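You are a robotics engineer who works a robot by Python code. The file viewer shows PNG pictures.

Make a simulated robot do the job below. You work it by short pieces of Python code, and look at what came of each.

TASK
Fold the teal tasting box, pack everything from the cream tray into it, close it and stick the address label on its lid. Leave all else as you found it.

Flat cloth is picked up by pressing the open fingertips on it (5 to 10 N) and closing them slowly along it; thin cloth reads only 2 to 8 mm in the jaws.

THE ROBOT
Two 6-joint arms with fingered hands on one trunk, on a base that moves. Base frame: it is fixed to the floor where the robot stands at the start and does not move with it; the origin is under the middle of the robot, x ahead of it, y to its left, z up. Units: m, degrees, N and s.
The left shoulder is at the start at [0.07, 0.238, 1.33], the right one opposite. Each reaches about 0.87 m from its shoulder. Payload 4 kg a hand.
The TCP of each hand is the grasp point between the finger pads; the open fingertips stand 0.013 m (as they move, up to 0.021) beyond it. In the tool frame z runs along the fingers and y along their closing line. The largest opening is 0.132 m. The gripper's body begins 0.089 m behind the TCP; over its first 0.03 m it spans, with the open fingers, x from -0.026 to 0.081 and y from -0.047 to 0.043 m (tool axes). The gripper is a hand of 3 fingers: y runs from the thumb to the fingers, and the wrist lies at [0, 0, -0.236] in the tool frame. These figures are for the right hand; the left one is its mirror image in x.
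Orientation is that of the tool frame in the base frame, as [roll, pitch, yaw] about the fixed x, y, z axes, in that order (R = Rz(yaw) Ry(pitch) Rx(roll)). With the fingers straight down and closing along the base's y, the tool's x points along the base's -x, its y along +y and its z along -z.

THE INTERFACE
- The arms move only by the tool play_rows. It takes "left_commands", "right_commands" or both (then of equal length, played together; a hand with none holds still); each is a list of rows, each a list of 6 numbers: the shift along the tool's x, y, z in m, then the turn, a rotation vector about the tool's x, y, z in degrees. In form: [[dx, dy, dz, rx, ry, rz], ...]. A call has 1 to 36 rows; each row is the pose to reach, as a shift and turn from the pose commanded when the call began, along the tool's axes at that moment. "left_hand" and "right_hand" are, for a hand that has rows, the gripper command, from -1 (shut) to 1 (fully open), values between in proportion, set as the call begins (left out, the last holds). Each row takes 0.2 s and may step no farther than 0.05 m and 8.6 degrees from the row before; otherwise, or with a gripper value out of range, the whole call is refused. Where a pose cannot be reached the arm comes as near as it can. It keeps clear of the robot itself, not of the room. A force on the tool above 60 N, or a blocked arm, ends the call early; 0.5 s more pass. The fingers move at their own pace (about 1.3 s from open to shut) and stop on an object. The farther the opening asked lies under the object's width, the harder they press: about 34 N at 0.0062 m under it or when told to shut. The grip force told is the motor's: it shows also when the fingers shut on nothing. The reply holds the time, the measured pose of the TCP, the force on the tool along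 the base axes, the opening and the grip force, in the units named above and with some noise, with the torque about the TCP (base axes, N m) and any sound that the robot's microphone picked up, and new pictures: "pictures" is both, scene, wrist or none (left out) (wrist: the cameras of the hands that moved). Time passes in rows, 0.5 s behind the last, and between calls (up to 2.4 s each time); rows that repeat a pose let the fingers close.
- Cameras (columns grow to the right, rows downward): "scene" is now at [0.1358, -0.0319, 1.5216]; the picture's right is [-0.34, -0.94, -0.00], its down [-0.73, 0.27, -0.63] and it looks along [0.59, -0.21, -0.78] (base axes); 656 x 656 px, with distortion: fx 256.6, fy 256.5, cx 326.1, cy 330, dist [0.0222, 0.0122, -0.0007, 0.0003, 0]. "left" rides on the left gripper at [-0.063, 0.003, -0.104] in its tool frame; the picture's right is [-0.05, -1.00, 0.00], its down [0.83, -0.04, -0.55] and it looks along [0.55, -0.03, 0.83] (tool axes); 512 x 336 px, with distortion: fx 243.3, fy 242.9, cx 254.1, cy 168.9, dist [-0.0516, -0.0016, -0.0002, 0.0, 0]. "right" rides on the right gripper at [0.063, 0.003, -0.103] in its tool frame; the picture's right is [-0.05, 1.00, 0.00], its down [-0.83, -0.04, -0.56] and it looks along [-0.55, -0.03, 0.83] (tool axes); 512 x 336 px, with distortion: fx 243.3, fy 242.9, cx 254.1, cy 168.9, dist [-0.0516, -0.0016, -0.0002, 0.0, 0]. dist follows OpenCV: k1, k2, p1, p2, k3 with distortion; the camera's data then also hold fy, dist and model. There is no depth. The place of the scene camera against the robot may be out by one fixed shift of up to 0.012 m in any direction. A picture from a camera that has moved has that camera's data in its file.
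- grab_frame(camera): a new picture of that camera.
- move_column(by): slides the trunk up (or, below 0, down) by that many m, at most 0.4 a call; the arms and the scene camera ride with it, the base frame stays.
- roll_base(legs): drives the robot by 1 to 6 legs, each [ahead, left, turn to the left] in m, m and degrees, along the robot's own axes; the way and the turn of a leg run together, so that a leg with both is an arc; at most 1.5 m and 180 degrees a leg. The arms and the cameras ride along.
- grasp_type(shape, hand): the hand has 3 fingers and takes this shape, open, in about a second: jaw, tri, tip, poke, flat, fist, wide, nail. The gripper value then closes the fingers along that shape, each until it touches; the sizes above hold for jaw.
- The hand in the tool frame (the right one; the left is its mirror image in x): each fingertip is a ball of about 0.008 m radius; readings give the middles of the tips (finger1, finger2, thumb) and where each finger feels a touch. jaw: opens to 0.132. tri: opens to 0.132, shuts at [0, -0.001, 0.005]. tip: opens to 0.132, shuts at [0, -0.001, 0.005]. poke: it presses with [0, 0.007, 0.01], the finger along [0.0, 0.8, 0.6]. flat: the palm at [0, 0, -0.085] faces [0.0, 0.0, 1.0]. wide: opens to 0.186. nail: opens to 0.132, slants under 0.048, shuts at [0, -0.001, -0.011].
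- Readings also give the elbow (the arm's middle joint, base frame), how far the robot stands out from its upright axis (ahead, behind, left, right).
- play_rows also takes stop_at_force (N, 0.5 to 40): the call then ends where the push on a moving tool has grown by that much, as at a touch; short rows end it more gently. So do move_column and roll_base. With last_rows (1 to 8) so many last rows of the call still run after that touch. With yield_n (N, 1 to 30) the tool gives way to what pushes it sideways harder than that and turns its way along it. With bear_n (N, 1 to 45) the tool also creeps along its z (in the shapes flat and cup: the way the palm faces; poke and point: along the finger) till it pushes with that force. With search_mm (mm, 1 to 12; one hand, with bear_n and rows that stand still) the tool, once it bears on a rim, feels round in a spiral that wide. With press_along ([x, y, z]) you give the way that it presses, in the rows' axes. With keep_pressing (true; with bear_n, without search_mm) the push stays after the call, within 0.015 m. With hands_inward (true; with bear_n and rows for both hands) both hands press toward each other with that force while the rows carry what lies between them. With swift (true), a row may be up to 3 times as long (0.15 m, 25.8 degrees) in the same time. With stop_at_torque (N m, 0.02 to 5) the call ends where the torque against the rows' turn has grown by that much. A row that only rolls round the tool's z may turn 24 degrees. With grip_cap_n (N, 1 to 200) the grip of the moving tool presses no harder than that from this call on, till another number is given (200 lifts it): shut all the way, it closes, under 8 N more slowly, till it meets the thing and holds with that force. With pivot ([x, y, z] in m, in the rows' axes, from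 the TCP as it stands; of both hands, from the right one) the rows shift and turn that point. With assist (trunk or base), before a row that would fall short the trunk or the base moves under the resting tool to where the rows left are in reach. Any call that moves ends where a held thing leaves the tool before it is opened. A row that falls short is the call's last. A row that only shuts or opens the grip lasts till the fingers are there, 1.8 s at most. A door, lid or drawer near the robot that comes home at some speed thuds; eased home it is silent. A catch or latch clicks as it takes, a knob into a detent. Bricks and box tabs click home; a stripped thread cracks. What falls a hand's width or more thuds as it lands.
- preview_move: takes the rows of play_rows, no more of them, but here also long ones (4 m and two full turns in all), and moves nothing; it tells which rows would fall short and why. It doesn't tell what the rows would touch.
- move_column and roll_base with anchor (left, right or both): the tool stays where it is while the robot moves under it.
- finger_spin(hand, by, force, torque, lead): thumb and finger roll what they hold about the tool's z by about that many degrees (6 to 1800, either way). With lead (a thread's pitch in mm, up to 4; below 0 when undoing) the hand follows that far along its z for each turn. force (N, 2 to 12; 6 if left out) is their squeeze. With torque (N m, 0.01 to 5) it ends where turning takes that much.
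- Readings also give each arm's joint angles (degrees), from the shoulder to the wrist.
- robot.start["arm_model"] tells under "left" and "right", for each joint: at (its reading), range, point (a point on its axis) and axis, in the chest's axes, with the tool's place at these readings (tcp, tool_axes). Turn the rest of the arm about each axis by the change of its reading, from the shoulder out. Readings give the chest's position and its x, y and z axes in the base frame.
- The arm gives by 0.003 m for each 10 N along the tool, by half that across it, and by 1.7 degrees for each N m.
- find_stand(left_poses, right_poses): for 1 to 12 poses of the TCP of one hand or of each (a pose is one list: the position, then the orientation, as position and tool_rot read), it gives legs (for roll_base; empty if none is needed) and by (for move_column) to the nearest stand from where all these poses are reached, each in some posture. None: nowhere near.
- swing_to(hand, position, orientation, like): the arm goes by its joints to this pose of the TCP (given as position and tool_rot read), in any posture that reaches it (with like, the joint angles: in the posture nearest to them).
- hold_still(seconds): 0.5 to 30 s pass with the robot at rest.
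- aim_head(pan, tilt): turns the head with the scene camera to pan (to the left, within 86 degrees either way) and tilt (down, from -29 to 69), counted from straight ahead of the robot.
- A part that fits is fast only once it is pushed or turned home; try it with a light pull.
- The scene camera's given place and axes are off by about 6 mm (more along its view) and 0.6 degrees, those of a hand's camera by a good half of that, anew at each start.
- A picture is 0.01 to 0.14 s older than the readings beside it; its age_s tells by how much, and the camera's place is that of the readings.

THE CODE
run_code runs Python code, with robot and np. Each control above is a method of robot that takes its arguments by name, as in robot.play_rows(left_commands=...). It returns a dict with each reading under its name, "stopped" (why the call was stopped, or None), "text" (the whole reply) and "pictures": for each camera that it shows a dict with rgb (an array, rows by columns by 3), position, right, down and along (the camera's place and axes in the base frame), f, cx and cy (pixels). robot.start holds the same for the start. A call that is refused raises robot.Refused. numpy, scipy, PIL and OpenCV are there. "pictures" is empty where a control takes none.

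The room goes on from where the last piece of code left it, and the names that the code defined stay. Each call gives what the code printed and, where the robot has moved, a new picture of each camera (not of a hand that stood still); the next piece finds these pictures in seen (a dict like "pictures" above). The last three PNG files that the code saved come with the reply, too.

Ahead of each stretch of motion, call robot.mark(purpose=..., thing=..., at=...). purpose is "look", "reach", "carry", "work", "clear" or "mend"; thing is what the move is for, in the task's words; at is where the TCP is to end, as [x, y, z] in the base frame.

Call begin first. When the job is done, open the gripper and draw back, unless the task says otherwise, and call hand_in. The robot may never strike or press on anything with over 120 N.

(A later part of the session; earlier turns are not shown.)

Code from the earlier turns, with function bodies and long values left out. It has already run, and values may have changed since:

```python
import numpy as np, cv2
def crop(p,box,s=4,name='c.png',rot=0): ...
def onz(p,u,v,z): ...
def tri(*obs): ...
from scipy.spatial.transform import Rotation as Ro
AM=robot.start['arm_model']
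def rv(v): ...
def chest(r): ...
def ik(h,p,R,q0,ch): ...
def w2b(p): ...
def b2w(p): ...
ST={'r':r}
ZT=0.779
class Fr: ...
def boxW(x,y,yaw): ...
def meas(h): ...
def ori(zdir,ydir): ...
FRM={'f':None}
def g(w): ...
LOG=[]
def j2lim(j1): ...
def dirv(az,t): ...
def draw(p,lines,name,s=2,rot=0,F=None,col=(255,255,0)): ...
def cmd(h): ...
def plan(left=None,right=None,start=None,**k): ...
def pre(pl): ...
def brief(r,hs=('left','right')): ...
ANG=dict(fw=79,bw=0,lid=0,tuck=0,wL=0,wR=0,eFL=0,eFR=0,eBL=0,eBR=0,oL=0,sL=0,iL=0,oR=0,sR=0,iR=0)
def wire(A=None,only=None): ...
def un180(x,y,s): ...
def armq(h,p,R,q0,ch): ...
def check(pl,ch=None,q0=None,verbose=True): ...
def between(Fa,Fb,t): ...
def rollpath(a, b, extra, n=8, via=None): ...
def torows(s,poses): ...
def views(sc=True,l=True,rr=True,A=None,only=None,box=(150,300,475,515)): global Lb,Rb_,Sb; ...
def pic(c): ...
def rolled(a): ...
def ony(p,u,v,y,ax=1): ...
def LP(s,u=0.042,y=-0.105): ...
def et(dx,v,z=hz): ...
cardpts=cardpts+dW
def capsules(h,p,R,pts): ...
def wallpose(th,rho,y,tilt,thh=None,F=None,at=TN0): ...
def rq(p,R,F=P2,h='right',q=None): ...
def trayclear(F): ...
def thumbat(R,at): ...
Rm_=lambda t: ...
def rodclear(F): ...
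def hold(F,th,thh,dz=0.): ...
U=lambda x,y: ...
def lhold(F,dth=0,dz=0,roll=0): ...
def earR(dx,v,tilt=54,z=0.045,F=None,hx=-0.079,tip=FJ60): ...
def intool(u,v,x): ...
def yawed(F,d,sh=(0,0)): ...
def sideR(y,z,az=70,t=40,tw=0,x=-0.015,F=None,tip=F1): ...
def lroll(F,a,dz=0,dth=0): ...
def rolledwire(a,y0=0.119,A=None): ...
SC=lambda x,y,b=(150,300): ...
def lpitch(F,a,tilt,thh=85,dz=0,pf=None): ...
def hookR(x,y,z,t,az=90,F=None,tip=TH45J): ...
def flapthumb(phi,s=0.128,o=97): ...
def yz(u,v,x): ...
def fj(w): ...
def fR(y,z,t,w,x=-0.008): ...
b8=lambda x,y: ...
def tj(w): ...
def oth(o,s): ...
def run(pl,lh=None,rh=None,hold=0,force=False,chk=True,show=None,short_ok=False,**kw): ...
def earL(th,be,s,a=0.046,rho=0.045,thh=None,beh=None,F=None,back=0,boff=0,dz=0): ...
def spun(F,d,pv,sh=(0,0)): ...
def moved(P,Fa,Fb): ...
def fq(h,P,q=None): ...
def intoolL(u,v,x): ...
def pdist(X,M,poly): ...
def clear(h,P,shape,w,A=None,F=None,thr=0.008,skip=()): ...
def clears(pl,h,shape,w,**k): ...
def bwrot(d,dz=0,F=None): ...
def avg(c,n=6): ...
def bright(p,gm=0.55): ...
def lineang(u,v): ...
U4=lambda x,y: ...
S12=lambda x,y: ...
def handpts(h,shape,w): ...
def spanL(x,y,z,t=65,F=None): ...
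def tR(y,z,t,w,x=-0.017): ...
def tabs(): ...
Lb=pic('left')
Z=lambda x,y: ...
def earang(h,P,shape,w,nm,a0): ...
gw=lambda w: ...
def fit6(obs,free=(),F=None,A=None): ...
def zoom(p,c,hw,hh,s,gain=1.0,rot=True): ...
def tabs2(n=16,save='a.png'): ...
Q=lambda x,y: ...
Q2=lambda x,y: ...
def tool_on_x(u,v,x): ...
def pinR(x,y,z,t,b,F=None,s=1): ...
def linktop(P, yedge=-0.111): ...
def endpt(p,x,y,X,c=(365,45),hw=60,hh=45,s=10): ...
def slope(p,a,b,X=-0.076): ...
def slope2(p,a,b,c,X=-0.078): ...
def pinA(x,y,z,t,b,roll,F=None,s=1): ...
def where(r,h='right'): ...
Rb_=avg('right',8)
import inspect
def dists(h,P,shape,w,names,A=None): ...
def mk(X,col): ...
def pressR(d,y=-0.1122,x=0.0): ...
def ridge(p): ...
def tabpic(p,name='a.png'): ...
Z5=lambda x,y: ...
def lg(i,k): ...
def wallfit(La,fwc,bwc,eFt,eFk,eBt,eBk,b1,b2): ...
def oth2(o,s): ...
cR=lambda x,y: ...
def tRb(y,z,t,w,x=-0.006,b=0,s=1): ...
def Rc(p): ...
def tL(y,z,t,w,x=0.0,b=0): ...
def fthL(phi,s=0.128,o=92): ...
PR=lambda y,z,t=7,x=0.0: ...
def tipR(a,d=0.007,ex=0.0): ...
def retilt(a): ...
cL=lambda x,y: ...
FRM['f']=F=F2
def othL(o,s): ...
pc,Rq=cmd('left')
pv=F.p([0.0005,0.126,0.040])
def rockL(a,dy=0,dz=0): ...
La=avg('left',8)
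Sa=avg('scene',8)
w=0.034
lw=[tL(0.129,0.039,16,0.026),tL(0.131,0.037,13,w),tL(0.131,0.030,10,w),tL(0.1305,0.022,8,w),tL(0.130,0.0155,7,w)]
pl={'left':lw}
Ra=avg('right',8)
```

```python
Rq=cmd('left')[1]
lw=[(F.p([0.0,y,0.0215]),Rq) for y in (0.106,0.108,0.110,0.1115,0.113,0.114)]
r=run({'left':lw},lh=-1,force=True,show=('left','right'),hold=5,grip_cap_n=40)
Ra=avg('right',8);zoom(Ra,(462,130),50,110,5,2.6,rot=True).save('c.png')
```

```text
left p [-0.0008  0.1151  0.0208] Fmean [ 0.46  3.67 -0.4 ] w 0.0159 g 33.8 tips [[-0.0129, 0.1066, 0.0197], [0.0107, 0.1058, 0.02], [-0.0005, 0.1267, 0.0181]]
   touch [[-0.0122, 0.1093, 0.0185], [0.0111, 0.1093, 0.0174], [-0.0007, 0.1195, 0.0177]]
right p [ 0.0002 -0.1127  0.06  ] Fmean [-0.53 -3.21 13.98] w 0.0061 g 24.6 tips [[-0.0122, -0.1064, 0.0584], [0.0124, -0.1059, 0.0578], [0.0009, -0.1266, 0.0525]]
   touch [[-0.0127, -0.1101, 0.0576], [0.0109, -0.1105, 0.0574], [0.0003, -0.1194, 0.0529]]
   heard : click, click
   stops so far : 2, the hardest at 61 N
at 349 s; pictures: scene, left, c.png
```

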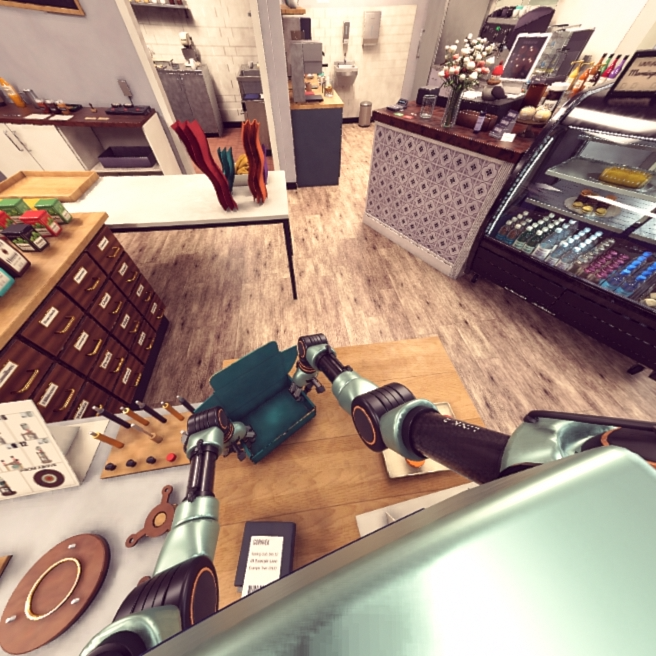

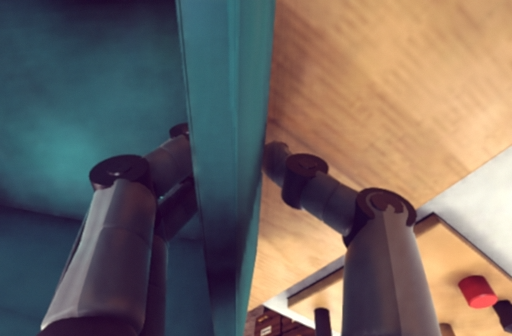

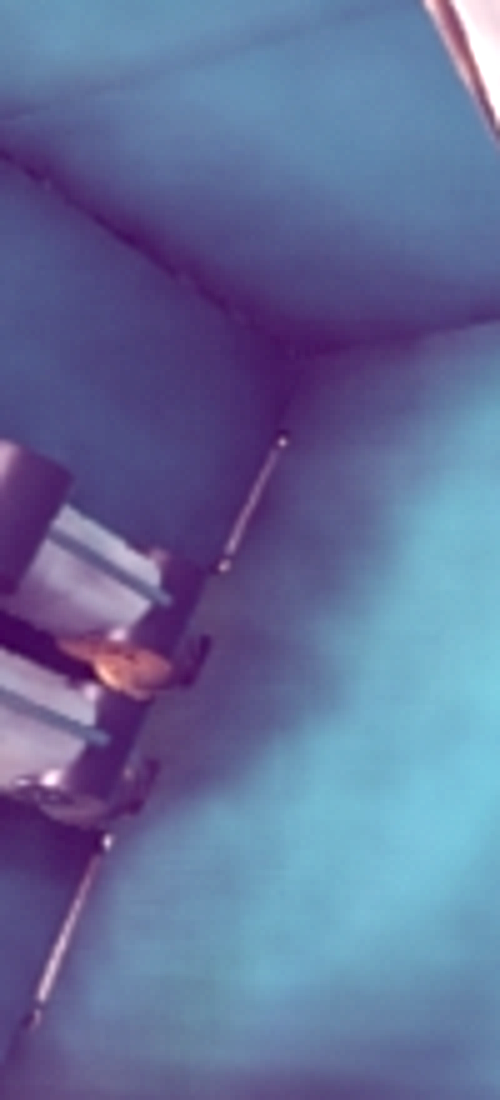

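```python
r=ST['r'];ch0=chest(r);print(b2w(np.r_[r['robot x, y, heading'][:2],0]),r['robot x, y, heading'][2]+9,ch0[0],b2w(F.o),F.yaw+9)
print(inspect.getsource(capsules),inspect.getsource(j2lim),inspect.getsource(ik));print(b2w(cardpts.min(0)),cardpts.shape)
def chW(x,y,h,z=1.48):
    R=rv([0,0,h-9]);p=w2b([x,y,0])+R@np.array([0.0047,0.0007,0]);p[2]=z;return p,R
ITEMS={'huila':(0.34,-0.293),'sumatra':(0.34,-0.412),'sidamo':(0.42,-0.43),'pack':(0.44,-0.33)}
def ev(h,P,ch,q0=None):
    q0=q0 or ([20,0,0,60,10,-70,-90] if h=='right' else [5,0,0,60,40,-65,-40])
    q,e,cd,rd,j2=armq(h,*P,q0,ch);return q,e,cd,j2
for bx,by,hd in((0.038,-0.01,12),(-0.05,0.03,0),(-0.10,0.05,0),(-0.15,0.05,0)):
    ch=chW(bx,by,hd);s=''
    for k,(x,y) in ITEMS.items():
        for t in(0,20):
            Fi=boxW(x,y,hd);q,e,cd,j2=ev('right',(Fi.p([0,0,0.022]),Fi.R@ori(dirv(90,t),[1,0,0])),ch,[10,0,0,80,10,-70,0]);s+='%s%d e%.0f c%.0f j6 %.0f | '%(k[:3],t,e*1000,cd*1000,q[5])
    print(bx,by,hd,s)
```

```text
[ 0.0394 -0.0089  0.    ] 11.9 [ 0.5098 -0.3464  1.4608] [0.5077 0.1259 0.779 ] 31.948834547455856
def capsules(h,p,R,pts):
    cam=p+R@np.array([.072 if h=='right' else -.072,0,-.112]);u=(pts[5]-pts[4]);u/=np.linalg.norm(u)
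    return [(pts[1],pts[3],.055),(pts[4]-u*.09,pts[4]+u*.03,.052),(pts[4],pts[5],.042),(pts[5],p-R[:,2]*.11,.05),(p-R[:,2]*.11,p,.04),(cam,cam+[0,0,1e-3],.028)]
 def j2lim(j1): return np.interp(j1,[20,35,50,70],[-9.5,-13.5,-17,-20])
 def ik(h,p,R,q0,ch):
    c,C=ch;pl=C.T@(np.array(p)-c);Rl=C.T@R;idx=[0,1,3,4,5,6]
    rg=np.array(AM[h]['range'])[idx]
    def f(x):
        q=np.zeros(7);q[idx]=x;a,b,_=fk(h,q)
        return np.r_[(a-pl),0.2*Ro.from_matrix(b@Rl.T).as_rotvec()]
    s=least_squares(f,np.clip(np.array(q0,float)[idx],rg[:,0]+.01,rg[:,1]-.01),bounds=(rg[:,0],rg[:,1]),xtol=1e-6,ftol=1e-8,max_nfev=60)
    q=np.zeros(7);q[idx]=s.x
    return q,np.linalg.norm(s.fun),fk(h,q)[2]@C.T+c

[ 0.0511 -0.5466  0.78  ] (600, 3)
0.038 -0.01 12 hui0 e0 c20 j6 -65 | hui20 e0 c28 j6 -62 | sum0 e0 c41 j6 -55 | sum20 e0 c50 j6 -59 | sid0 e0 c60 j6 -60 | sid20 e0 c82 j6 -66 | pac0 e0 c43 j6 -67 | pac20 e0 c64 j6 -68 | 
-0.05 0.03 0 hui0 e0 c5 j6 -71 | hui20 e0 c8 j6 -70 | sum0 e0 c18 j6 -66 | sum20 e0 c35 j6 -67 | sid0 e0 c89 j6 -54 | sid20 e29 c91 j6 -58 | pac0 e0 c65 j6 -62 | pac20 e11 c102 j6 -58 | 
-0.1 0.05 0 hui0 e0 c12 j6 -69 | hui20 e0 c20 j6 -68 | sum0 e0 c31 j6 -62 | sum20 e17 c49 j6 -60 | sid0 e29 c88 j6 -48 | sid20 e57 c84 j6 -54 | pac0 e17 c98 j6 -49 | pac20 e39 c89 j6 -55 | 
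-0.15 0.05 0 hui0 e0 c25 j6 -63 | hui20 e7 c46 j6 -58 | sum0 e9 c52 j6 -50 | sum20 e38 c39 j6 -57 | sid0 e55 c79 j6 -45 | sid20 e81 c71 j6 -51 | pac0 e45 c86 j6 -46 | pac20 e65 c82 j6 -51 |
at 349 s; pictures: none, as the robot has not moved
```

```python
def boxR(f,l,yaw,r=None):
    r=r or ST['r'];x,y,h=r['robot x, y, heading'];p=np.array([x,y,ZT])+rv([0,0,h])@np.array([f,l,0]);return Fr(p,h+yaw)
def wingP(h,x,y,z,t=70,psi=30,F=None):
    F=F or FRM['f'];s=1 if h=='left' else -1
    return F.p([x,s*y,z]),F.R@ori(dirv(-s*(90-psi),t),[np.cos(np.radians(psi)),s*np.sin(np.radians(psi)),0])
def sideP(h,x,y,z,t,roll,F=None):
    F=F or FRM['f'];s=1 if h=='left' else -1
    return F.p([x,y,z]),F.R@rv([0,-roll,0])@ori(dirv(-s*90,t),[1,0,0])
def packP(x,y,z,t,F=None,b=0):
    F=F or FRM['f'];return F.p([x,y,z]),F.R@rv([0,-b,0])@ori(dirv(90,t),[1,0,0])
ch=(ch0[0]+[0,0,0.025],ch0[1])
for f,l,yw in((0.51,-0.11,0),(0.53,-0.11,0),(0.50,-0.11,8)):
    Fb=boxR(f,l,yw);print('---',f,l,yw,b2w(Fb.o).round(3))
    for nm,h,P in(('tinL','right',packP(0,0.064,0.025,33,Fb)),('tinM','right',packP(0,0,0.025,20,Fb)),('tinR','right',packP(0,-0.066,0.025,10,Fb)),('wall','right',pinR(0,-0.112,0.06,16,0,Fb)),
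      ('W0 R','right',wingP('right',0.076,0.157,0.18,65,30,Fb)),('W1 R','right',wingP('right',0.01,0.10,0.18,65,30,Fb)),('W2 R','right',wingP('right',-0.05,0.10,0.12,65,30,Fb)),
      ('W0 L','left',wingP('left',0.076,0.157,0.18,70,30,Fb)),('W1 L','left',wingP('left',0.01,0.10,0.18,70,30,Fb)),('W2 L','left',wingP('left',-0.05,0.10,0.12,70,30,Fb)),
      ('T0 L','left',sideP('left',0.076,0.088,0.27,85,0,Fb)),('T1 L','left',sideP('left',0.042,0.088,0.196,85,130,Fb)),('T0 R','right',sideP('right',0.076,-0.088,0.27,85,0,Fb)),('T1 R','right',sideP('right',0.042,-0.088,0.196,85,130,Fb))):
        q,e,cd,j2=ev(h,P,ch,[20,0,0,60,10,-70,0] if h=='right' else None);print('%s e%.0f card %.0f j2 %.0f'%(nm,e*1000,cd*1000,j2),q.round(0))
```

```text
--- 0.51 -0.11 0 [ 0.561 -0.011  0.779]
tinL e15 card 190 j2 8 [ 36.  -6.   0.  11.  37. -49. -21.]
tinM e1 card 202 j2 10 [ 38.  -4.   0.  11.  22. -50. -12.]
tinR e0 card 160 j2 10 [ 30.  -2.   0.  29.  10. -59.  -4.]
wall e0 card 139 j2 16 [  24.    5.    0.   44.   22.  -71. -100.]
W0 R e0 card 175 j2 32 [ 29.  21.   0.  28.  92. -71. -24.]
W1 R e0 card 76 j2 28 [  6.  19.   0.  64.  91. -63. -10.]
W2 R e0 card 53 j2 27 [  1.  18.   0.  57.  97. -62. -23.]
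W0 L e0 card 340 j2 10 [ 18.   0.   0.  49.  81. -55. -15.]
W1 L e0 card 283 j2 3 [  4.  -7.   0.  67.  71. -54.  -9.]
W2 L e0 card 276 j2 3 [ -1.  -6.   0.  60.  81. -51. -24.]
T0 L e16 card 403 j2 14 [ 46.  -2.   0.  11.  85. -81. -33.]
T1 L e41 card 368 j2 11 [  36.   -2.    0.   12.   93.  -78. -172.]
T0 R e36 card 259 j2 33 [ 45.  17.   0.  11.  88. -96. -34.]
T1 R e60 card 205 j2 30 [  36.   16.    0.   11.   97.  -93. -172.]
--- 0.53 -0.11 0 [ 0.581 -0.007  0.779]
tinL e25 card 195 j2 8 [ 37.  -6.   0.  11.  36. -48. -20.]
tinM e11 card 207 j2 10 [ 39.  -4.   0.  11.  22. -49. -11.]
tinR e5 card 214 j2 13 [ 40.  -2.   0.  11.  11. -50.  -6.]
wall e0 card 173 j2 17 [  31.    5.    0.   33.   22.  -67. -102.]
W0 R e4 card 227 j2 34 [ 39.  20.   0.  11.  91. -70. -32.]
W1 R e0 card 89 j2 28 [ 10.  18.   0.  58.  90. -64. -11.]
W2 R e0 card 65 j2 27 [  5.  17.   0.  52.  96. -63. -23.]
W0 L e0 card 350 j2 10 [ 23.   0.   0.  41.  83. -55. -18.]
W1 L e0 card 289 j2 3 [  8.  -6.   0.  62.  72. -53. -10.]
W2 L e0 card 281 j2 3 [  3.  -6.   0.  55.  81. -51. -25.]
T0 L e27 card 407 j2 14 [ 47.  -2.   0.  11.  85. -79. -32.]
T1 L e50 card 373 j2 12 [  38.   -2.    0.   11.   93.  -76. -172.]
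T0 R e45 card 264 j2 33 [ 47.  17.   0.  11.  88. -94. -33.]
T1 R e68 card 212 j2 30 [  37.   16.    0.   11.   97.  -90. -170.]
--- 0.5 -0.11 8 [ 0.551 -0.013  0.779]
tinL e14 card 190 j2 8 [ 36.  -6.   0.  11.  35. -53. -27.]
tinM e1 card 203 j2 10 [ 38.  -4.   0.  11.  21. -53. -19.]
tinR e0 card 174 j2 11 [ 32.  -2.   0.  25.  10. -59. -12.]
wall e0 card 162 j2 17 [  29.    5.    0.   37.   21.  -70. -108.]
W0 R e12 card 233 j2 34 [ 41.  19.   0.  11.  86. -74. -33.]
W1 R e0 card 102 j2 28 [ 13.  19.   0.  54.  89. -72. -15.]
W2 R e0 card 81 j2 28 [  9.  19.   0.  46.  94. -71. -28.]
W0 L e0 card 320 j2 9 [  5.  -1.   0.  66.  78. -48.  -8.]
W1 L e0 card 259 j2 -0 [ -5. -10.   0.  76.  69. -46.  -7.]
W2 L e0 card 247 j2 -0 [ -9. -10.   0.  67.  82. -44. -25.]
T0 L e0 card 355 j2 10 [ 29.  -2.   0.  38.  87. -79. -23.]
T1 L e20 card 348 j2 10 [  29.   -2.    0.   19.   98.  -77. -172.]
T0 R e51 card 269 j2 32 [ 47.  16.   0.  11.  83. -99. -35.]
T1 R e74 card 217 j2 30 [  38.   16.    0.   11.   91.  -95. -171.]
at 349 s; pictures: none, as the robot has not moved
```

```python
print(AM['left']['range'])
for f,l,yw,dz in((0.46,-0.10,0,0.02),(0.47,-0.09,3,0.02)):
    ch=(ch0[0]+[0,0,dz],ch0[1]);Fb=boxR(f,l,yw);print('---',f,l,yw,b2w(Fb.o).round(3))
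    for nm,h,P in(('tinL','right',packP(0,0.064,0.025,33,Fb)),('tinM','right',packP(0,0,0.025,20,Fb)),('tinR','right',packP(0,-0.066,0.025,10,Fb)),('wall','right',pinR(0,-0.112,0.06,16,0,Fb)),
      ('W0 R','right',wingP('right',0.076,0.157,0.18,60,25,Fb)),('W1 R','right',wingP('right',0.01,0.10,0.18,60,25,Fb)),('W2 R','right',wingP('right',-0.05,0.10,0.12,60,25,Fb)),
      ('W0 L','left',wingP('left',0.076,0.157,0.18,70,30,Fb)),('W1 L','left',wingP('left',0.01,0.10,0.18,70,30,Fb)),('W2 L','left',wingP('left',-0.05,0.10,0.12,70,30,Fb)),
      ('T0 L','left',sideP('left',0.076,0.088,0.27,85,0,Fb)),('T1 L','left',sideP('left',0.042,0.088,0.196,85,130,Fb))):
        q,e,cd,j2=ev(h,P,ch,[20,0,0,60,10,-70,0] if h=='right' else None);print('%s e%.0f card %.0f j2 %.0f'%(nm,e*1000,cd*1000,j2),q.round(0))
```

```text
[[-66.0, 170.0], [-23.0, 147.0], [0.0, 0.0], [2.0, 144.0], [-164.0, 164.0], [-115.0, 115.0], [-172.0, 172.0]]
--- 0.46 -0.1 0 [ 0.51  -0.012  0.779]
tinL e0 card 107 j2 3 [ 21.  -7.   0.  36.  31. -60. -14.]
tinM e0 card 85 j2 4 [ 16.  -6.   0.  49.  16. -66.  -5.]
tinR e0 card 79 j2 6 [ 14.  -3.   0.  54.   7. -69.  -2.]
wall e0 card 74 j2 14 [ 12.   5.   0.  63.  21. -76. -96.]
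W0 R e0 card 111 j2 32 [ 14.  23.   0.  54.  87. -72. -11.]
W1 R e0 card 59 j2 30 [ -2.  21.   0.  77.  85. -66.  -3.]
W2 R e0 card 34 j2 29 [ -8.  19.   0.  72.  89. -63. -15.]
W0 L e0 card 333 j2 11 [  6.   1.   0.  66.  79. -57.  -9.]
W1 L e0 card 280 j2 3 [ -6.  -6.   0.  79.  70. -55.  -7.]
W2 L e0 card 275 j2 4 [-11.  -6.   0.  71.  80. -53. -23.]
T0 L e0 card 358 j2 11 [ 30.  -1.   0.  37.  84. -87. -23.]
T1 L e18 card 356 j2 11 [  30.   -1.    0.   17.   94.  -84. -172.]
--- 0.47 -0.09 3 [ 0.518 -0.     0.779]
tinL e0 card 135 j2 4 [ 27.  -8.   0.  26.  32. -58. -18.]
tinM e0 card 103 j2 3 [ 20.  -7.   0.  43.  15. -64.  -8.]
tinR e0 card 96 j2 5 [ 18.  -4.   0.  49.   7. -67.  -4.]
wall e0 card 91 j2 13 [ 16.   3.   0.  58.  20. -76. -99.]
W0 R e0 card 136 j2 30 [ 21.  20.   0.  46.  84. -74. -14.]
W1 R e0 card 64 j2 28 [  2.  19.   0.  73.  82. -69.  -4.]
W2 R e0 card 42 j2 28 [ -4.  18.   0.  68.  87. -66. -16.]
W0 L e0 card 338 j2 12 [  5.   2.   0.  68.  80. -54.  -8.]
W1 L e0 card 283 j2 4 [ -7.  -6.   0.  80.  71. -53.  -7.]
W2 L e0 card 276 j2 4 [-12.  -6.   0.  72.  81. -50. -23.]
T0 L e0 card 359 j2 11 [ 28.  -0.   0.  41.  86. -85. -21.]
T1 L e16 card 358 j2 12 [  29.   -0.    0.   18.   96.  -83. -172.]
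at 349 s; pictures: none, as the robot has not moved
```

```python
ANG.update({'oL':90,'sL':88,'iL':92,'eFL':90,'eBL':90})
F1=FRM['f'];F2=boxR(0.465,-0.095,2);print(F1.inv(F2.o),F2.yaw-F1.yaw)
pr,Rr=cmd('right');pm=meas('right')[0];pr0=(F1.p([F1.inv(pm)[0],F1.inv(pm)[1]-0.0005,0.0625]),Rr)
Rq=cmd('left')[1];n0=5;n1=15
up=[(F1.p([0,0.1135,z]),Rq) for z in (0.022,0.036,0.06,0.085,0.108)]
PT0=sideP('left',0.078,0.205,0.272,80,0,F2);print(F1.inv(PT0[0]))
mid=(F1.p([-0.005,0.135,0.19]),Ro.from_rotvec(0.4*Ro.from_matrix(PT0[1]@Rq.T).as_rotvec()).as_matrix()@Rq)
l2=plan(left=[mid,PT0],start={'left':up[-1]},n=n1)['left']
us=np.clip((np.arange(n1)+1)/10,0,1);us=us*us*(3-2*us)
Fs=[Fr(F1.o+(F2.o-F1.o)*u,F1.yaw+(F2.yaw-F1.yaw)*u) for u in us]
pl={'left':up+l2,'right':[(pr,Rr)]*3+[((pr+pr0[0])/2,Rr),pr0]+[moved(pr0,F1,f_) for f_ in Fs]}
check(pl)
for i,P in enumerate(l2): print(i,clear('left',P,'jaw',0.026,F=Fs[i],thr=0.02),end=' | ')
print(pre(pl),max(np.abs(np.diff(np.array(torows(cmd('left'),pl['left'])),axis=0))[:,3:].max(1)))
```

```text
[-0.0644 -0.1152  0.    ] -18.048834547455854
[0.0732 0.0556 0.272 ]
left 20 rows ikerr 0.000 card 0.258 rods 0.107 q [ 25.  11.   0.  52.  90. -93. -13.] j2margin -1 j4min 52 |j5|max 90 |j6| 71-104 |j7|max 69
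right 20 rows ikerr 0.000 card 0.062 rods 0.312 q [ 12.   4.   0.  67.  19. -81. -98.] j2margin 3 j4min 31 |j5|max 19 |j6| 69-81 |j7|max 108
0  | 1  | 2  | 3  | 4  | 5  | 6  | 7  | 8  | 9  | 10  | 11  | 12  | 13  | 14  | ["left hand would fall short: row 5 (row 5: the arm would meet the robot's body; short by 0.02 m and 0.0 degrees; another posture of the arm reaches the last pose; with assist the robot looks for a place from which the rows are in reach)"] 4.586951781424624
at 349 s; pictures: scene
```

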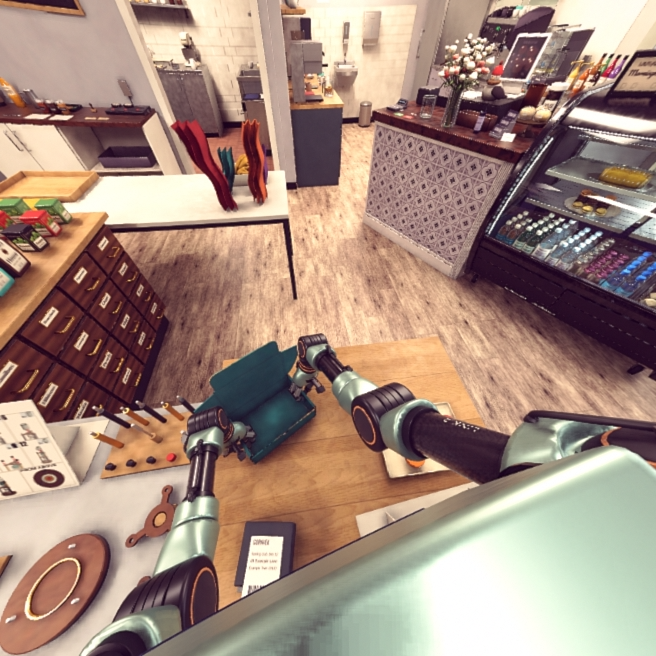

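```python
up=[pinR(0,0.1135,z,t,0,F1,s=-1) for z,t in ((0.022,7),(0.036,8),(0.06,11),(0.086,15),(0.111,19))]
Rq=up[-1][1];mid=(F1.p([-0.005,0.135,0.19]),Ro.from_rotvec(0.4*Ro.from_matrix(PT0[1]@Rq.T).as_rotvec()).as_matrix()@Rq)
l2=plan(left=[mid,PT0],start={'left':up[-1]},n=n1)['left'];pl['left']=up+l2
check(pl);print([clear('left',P,'jaw',0.03,F=F1,thr=0.006) for P in up])
robot.mark(purpose='carry',thing='teal box',at=pl['right'][-1][0].tolist())
r=run(pl,lh=g(0.03),force=True,grip_cap_n=25)
FRM['f']=F=F2
views(True,True,True,ANG,box=(175,300,500,530))
```

```text
left 20 rows ikerr 0.000 card 0.273 rods 0.107 q [ 25.  11.   0.  52.  90. -93. -13.] j2margin 1 j4min 52 |j5|max 90 |j6| 71-99 |j7|max 71
right 20 rows ikerr 0.000 card 0.062 rods 0.312 q [ 12.   4.   0.  67.  19. -81. -98.] j2margin 3 j4min 31 |j5|max 19 |j6| 69-81 |j7|max 108
['table-th0t 4', '', '', '', '']
left p [0.0729 0.0564 0.2709] F [-0.   1.2 -0.1] w 0.0303 g 0.0 tips [[0.093, 0.0428, 0.2819], [0.0937, 0.047, 0.2582], [0.0488, 0.0596, 0.2701]]
right p [-0.0987 -0.2236  0.0625] F [-0.4 -0.3 -0.1] w 0.0049 g 24.9 tips [[-0.1096, -0.2159, 0.0608], [-0.0855, -0.2218, 0.06], [-0.1027, -0.237, 0.0539]]
   touch [[-0.1096, -0.2197, 0.0598], [-0.0886, -0.2261, 0.0597], [-0.1007, -0.2315, 0.0554]]
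   stops so far : 2, the hardest at 61 N
at 355 s; pictures: scene, right, left, a.png, b.png, c.png
```

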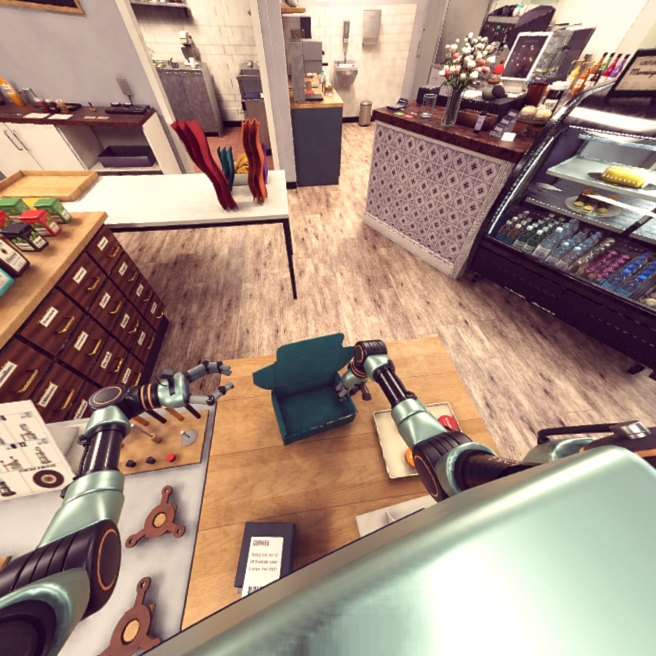

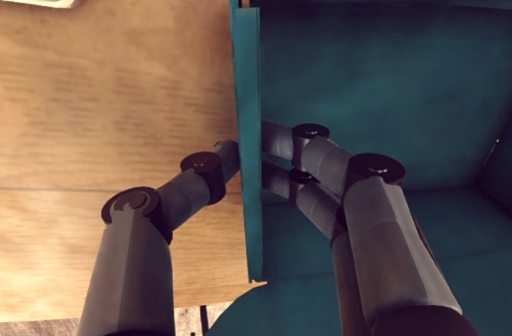

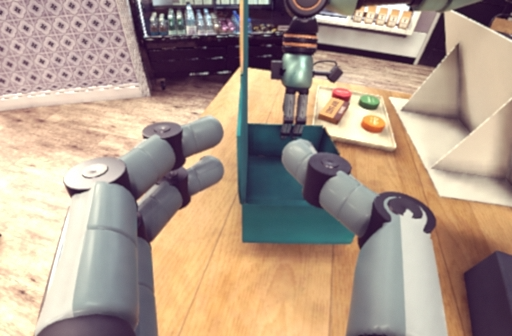

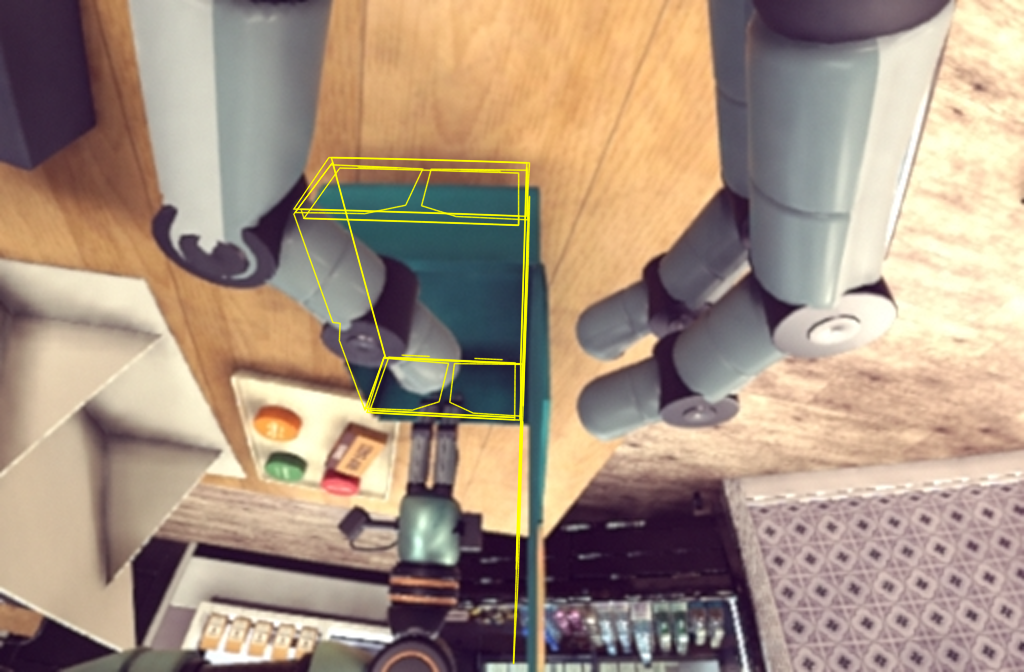

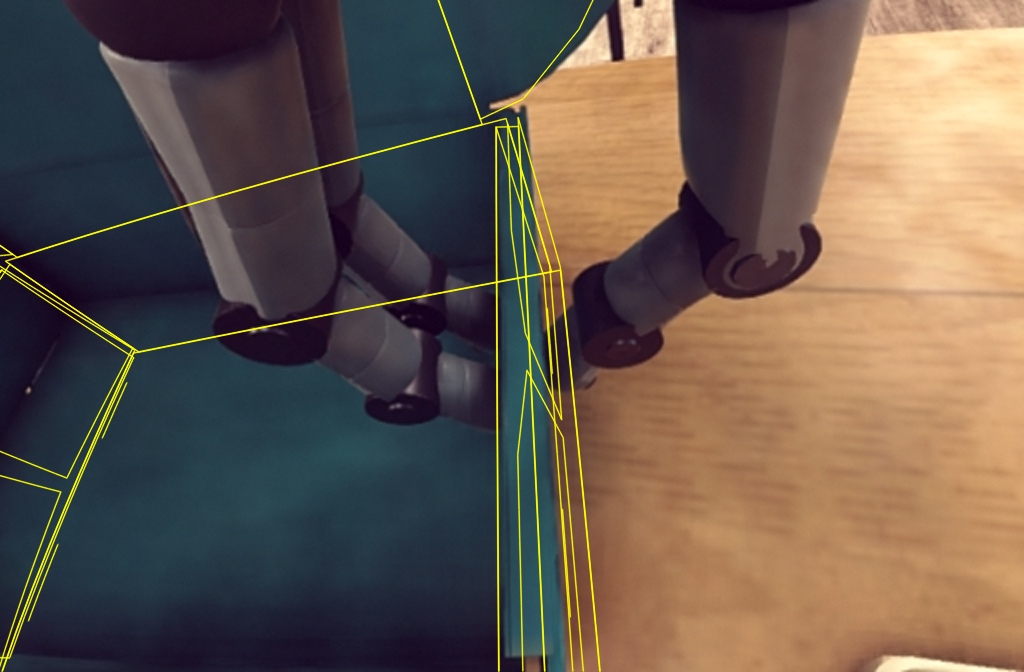

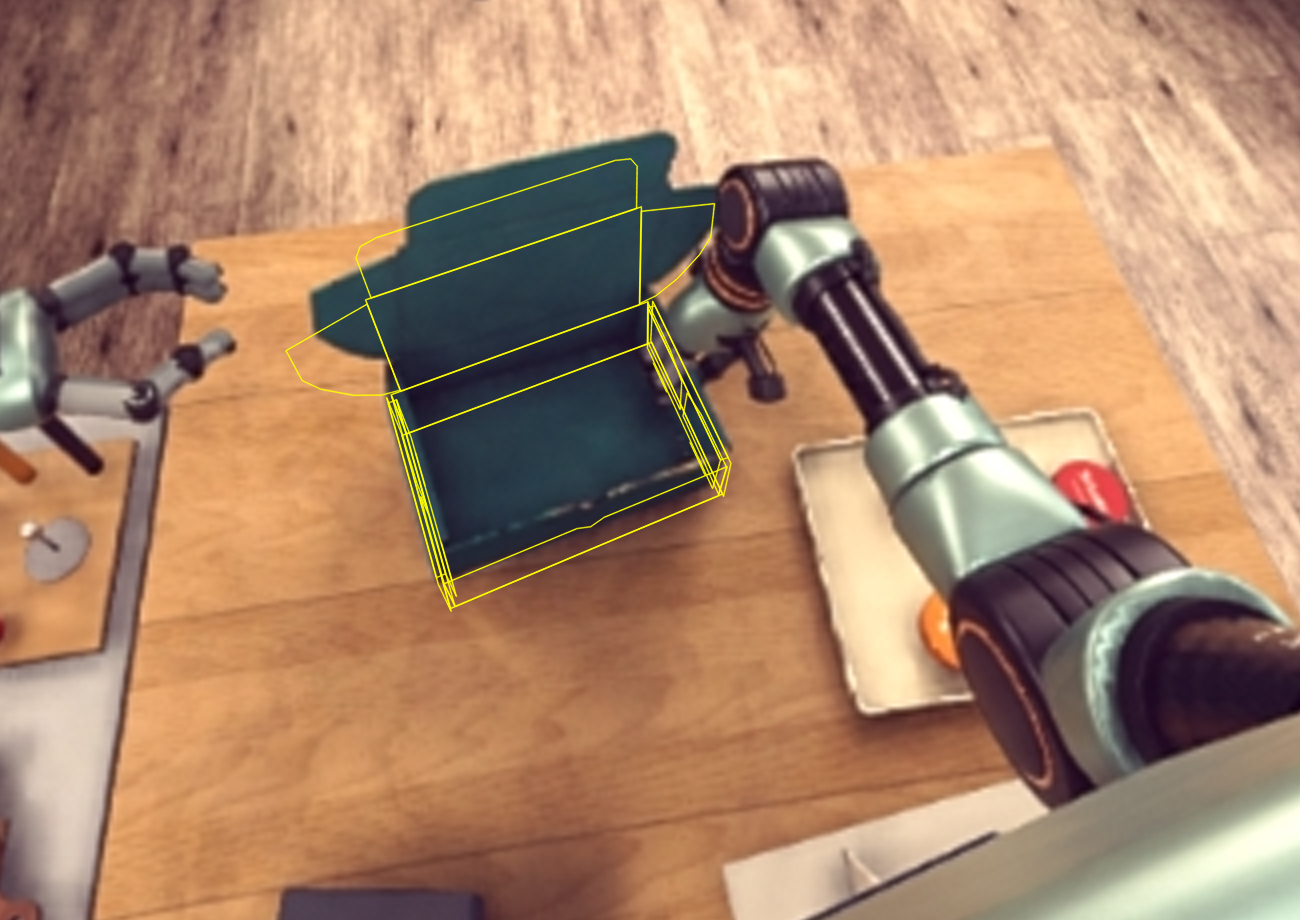

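```python
pr,Rr=cmd('right');tp=F.p([-0.001,-0.1155,0.057])
def rt(a,dz=0,dy=0): Q=F.R@rv([a,0,0])@F.R.T;return tp+Q@(pr-tp)+F.R@np.array([0,dy,dz]),Q@Rr
r=run({'right':[rt(-4,-0.001,0.001),rt(-8,-0.002,0.002),rt(-11,-0.002,0.002)]},force=True,grip_cap_n=8)
Fi=boxW(0.34,-0.293,14)
P0=packP(0,0,0.115,30,Fi);P0=(P0[0]+Fi.R@np.array([0.02,-0.03,0]),P0[1])
a=pinR(0,-0.1135,0.085,6,0);b=pinR(0,-0.115,0.115,8,0)
mid=(F.p([-0.04,-0.19,0.145]),Ro.from_rotvec(0.35*Ro.from_matrix(P0[1]@b[1].T).as_rotvec()).as_matrix()@b[1])
pl=plan(right=[a,b,mid,P0],rad=0.015)
check(pl);check(pl,ch=(chest(r)[0]+[0,0,0.025],chest(r)[1]));clears(pl,'right','jaw',0.03,thr=0.006)
print(r['trunk travel left (down, up)'])
views(True,True,False,ANG,box=(175,300,500,530))
```

```text
right p [ 0.001  -0.1117  0.0618] F [1.3 0.8 1.8] w 0.0061 g 8.8 tips [[-0.0111, -0.1048, 0.0582], [0.0122, -0.1053, 0.0577], [0.0013, -0.1271, 0.0561]]
   touch [[-0.0114, -0.1117, 0.0589], [0.0121, -0.1114, 0.0581], [0.0006, -0.1213, 0.0565]]
   stops so far : 2, the hardest at 61 N
right 14 rows ikerr 0.000 card 0.052 rods 0.458 q [-30.  49.   0.  93.  81. -66. -14.] j2margin 9 j4min 75 |j5|max 81 |j6| 66-98 |j7|max 93
right 14 rows ikerr 0.000 card 0.074 rods 0.458 q [-27.  44.   0.  88.  77. -68. -18.] j2margin 9 j4min 69 |j5|max 77 |j6| 68-94 |j7|max 93
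[-0.906, 0.034]
at 356 s; pictures: scene, right, a.png, c.png
```

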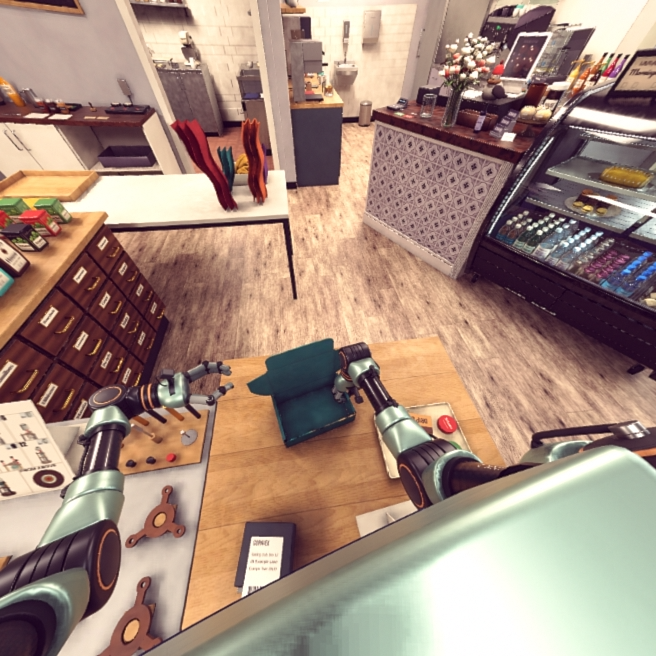

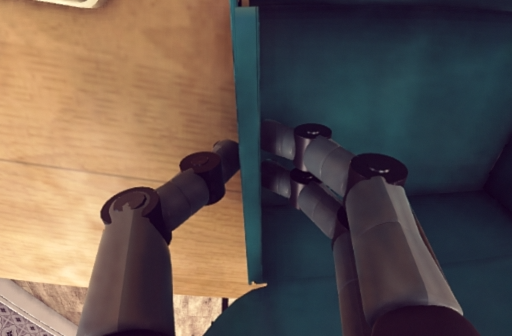

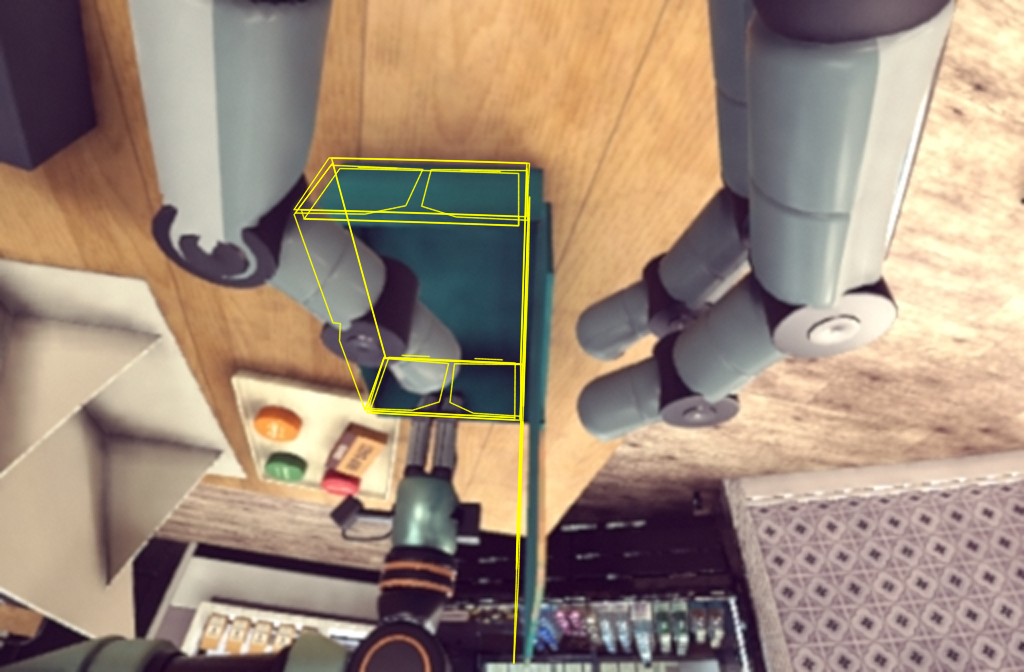

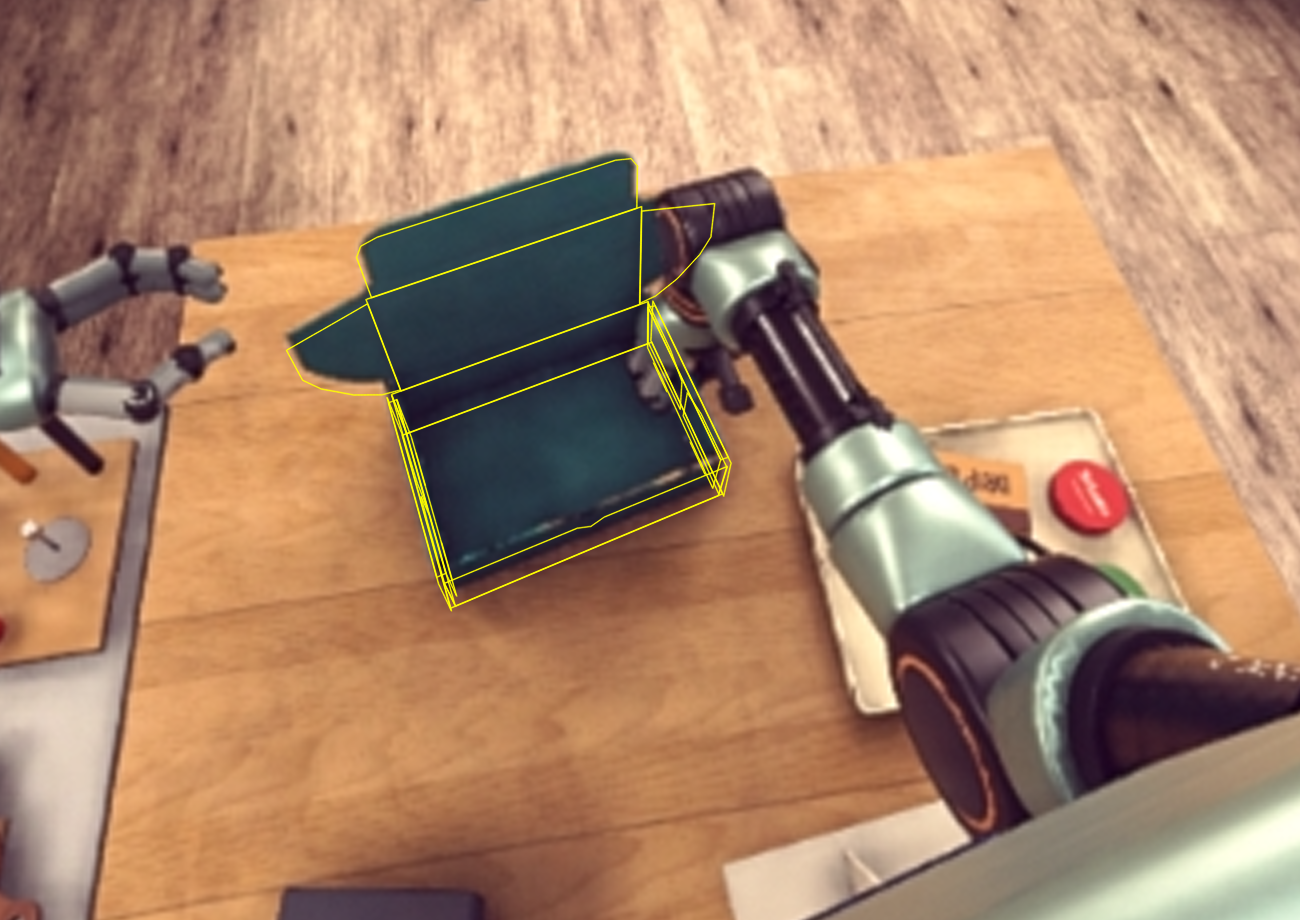

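```python
clears(pl,'right','jaw',0.078,thr=0.008)
robot.mark(purpose='reach',thing='orange Huila tin',at=P0[0].tolist())
r=run(pl,rh=g(0.078),grip_cap_n=15)
r=robot.move_column(by=0.03,anchor='both');ST['r']=r;LOG.append(r['text']);brief(r);print(r['chest position'],r['trunk travel left (down, up)'])
Ra=avg('right',4);Sa=avg('scene',4);La=avg('left',4)
crop(Ra,(0,0,512,336),2.5,'a.png');crop(Sa,(230,320,500,500),5,'b.png');crop(La,(230,50,420,260),5,'c.png')
```

```text
right p [-0.2175 -0.2649  0.1163] F [-0.6  0.2  0.3] w 0.0774 g 0.1 tips [[-0.1705, -0.2524, 0.1179], [-0.1716, -0.2724, 0.1059], [-0.2657, -0.2623, 0.1117]]
   stops so far : 2, the hardest at 61 N
left p [0.0789 0.2042 0.2712] F [-0.  -0.3 -1.2] w 0.0303 g 0.0 tips [[0.1022, 0.1974, 0.2822], [0.1016, 0.2016, 0.2585], [0.055, 0.1997, 0.2704]]
right p [-0.2178 -0.2656  0.115 ] F [ 1.1 -0.5 -0.7] w 0.0774 g 0.1 tips [[-0.1708, -0.2531, 0.1166], [-0.1718, -0.2731, 0.1046], [-0.266, -0.2629, 0.1104]]
   stops so far : 2, the hardest at 61 N
[0.5104, -0.3481, 1.4887] [-0.936, 0.004]
at 361 s; pictures: scene, right, a.png, b.png, c.png
```

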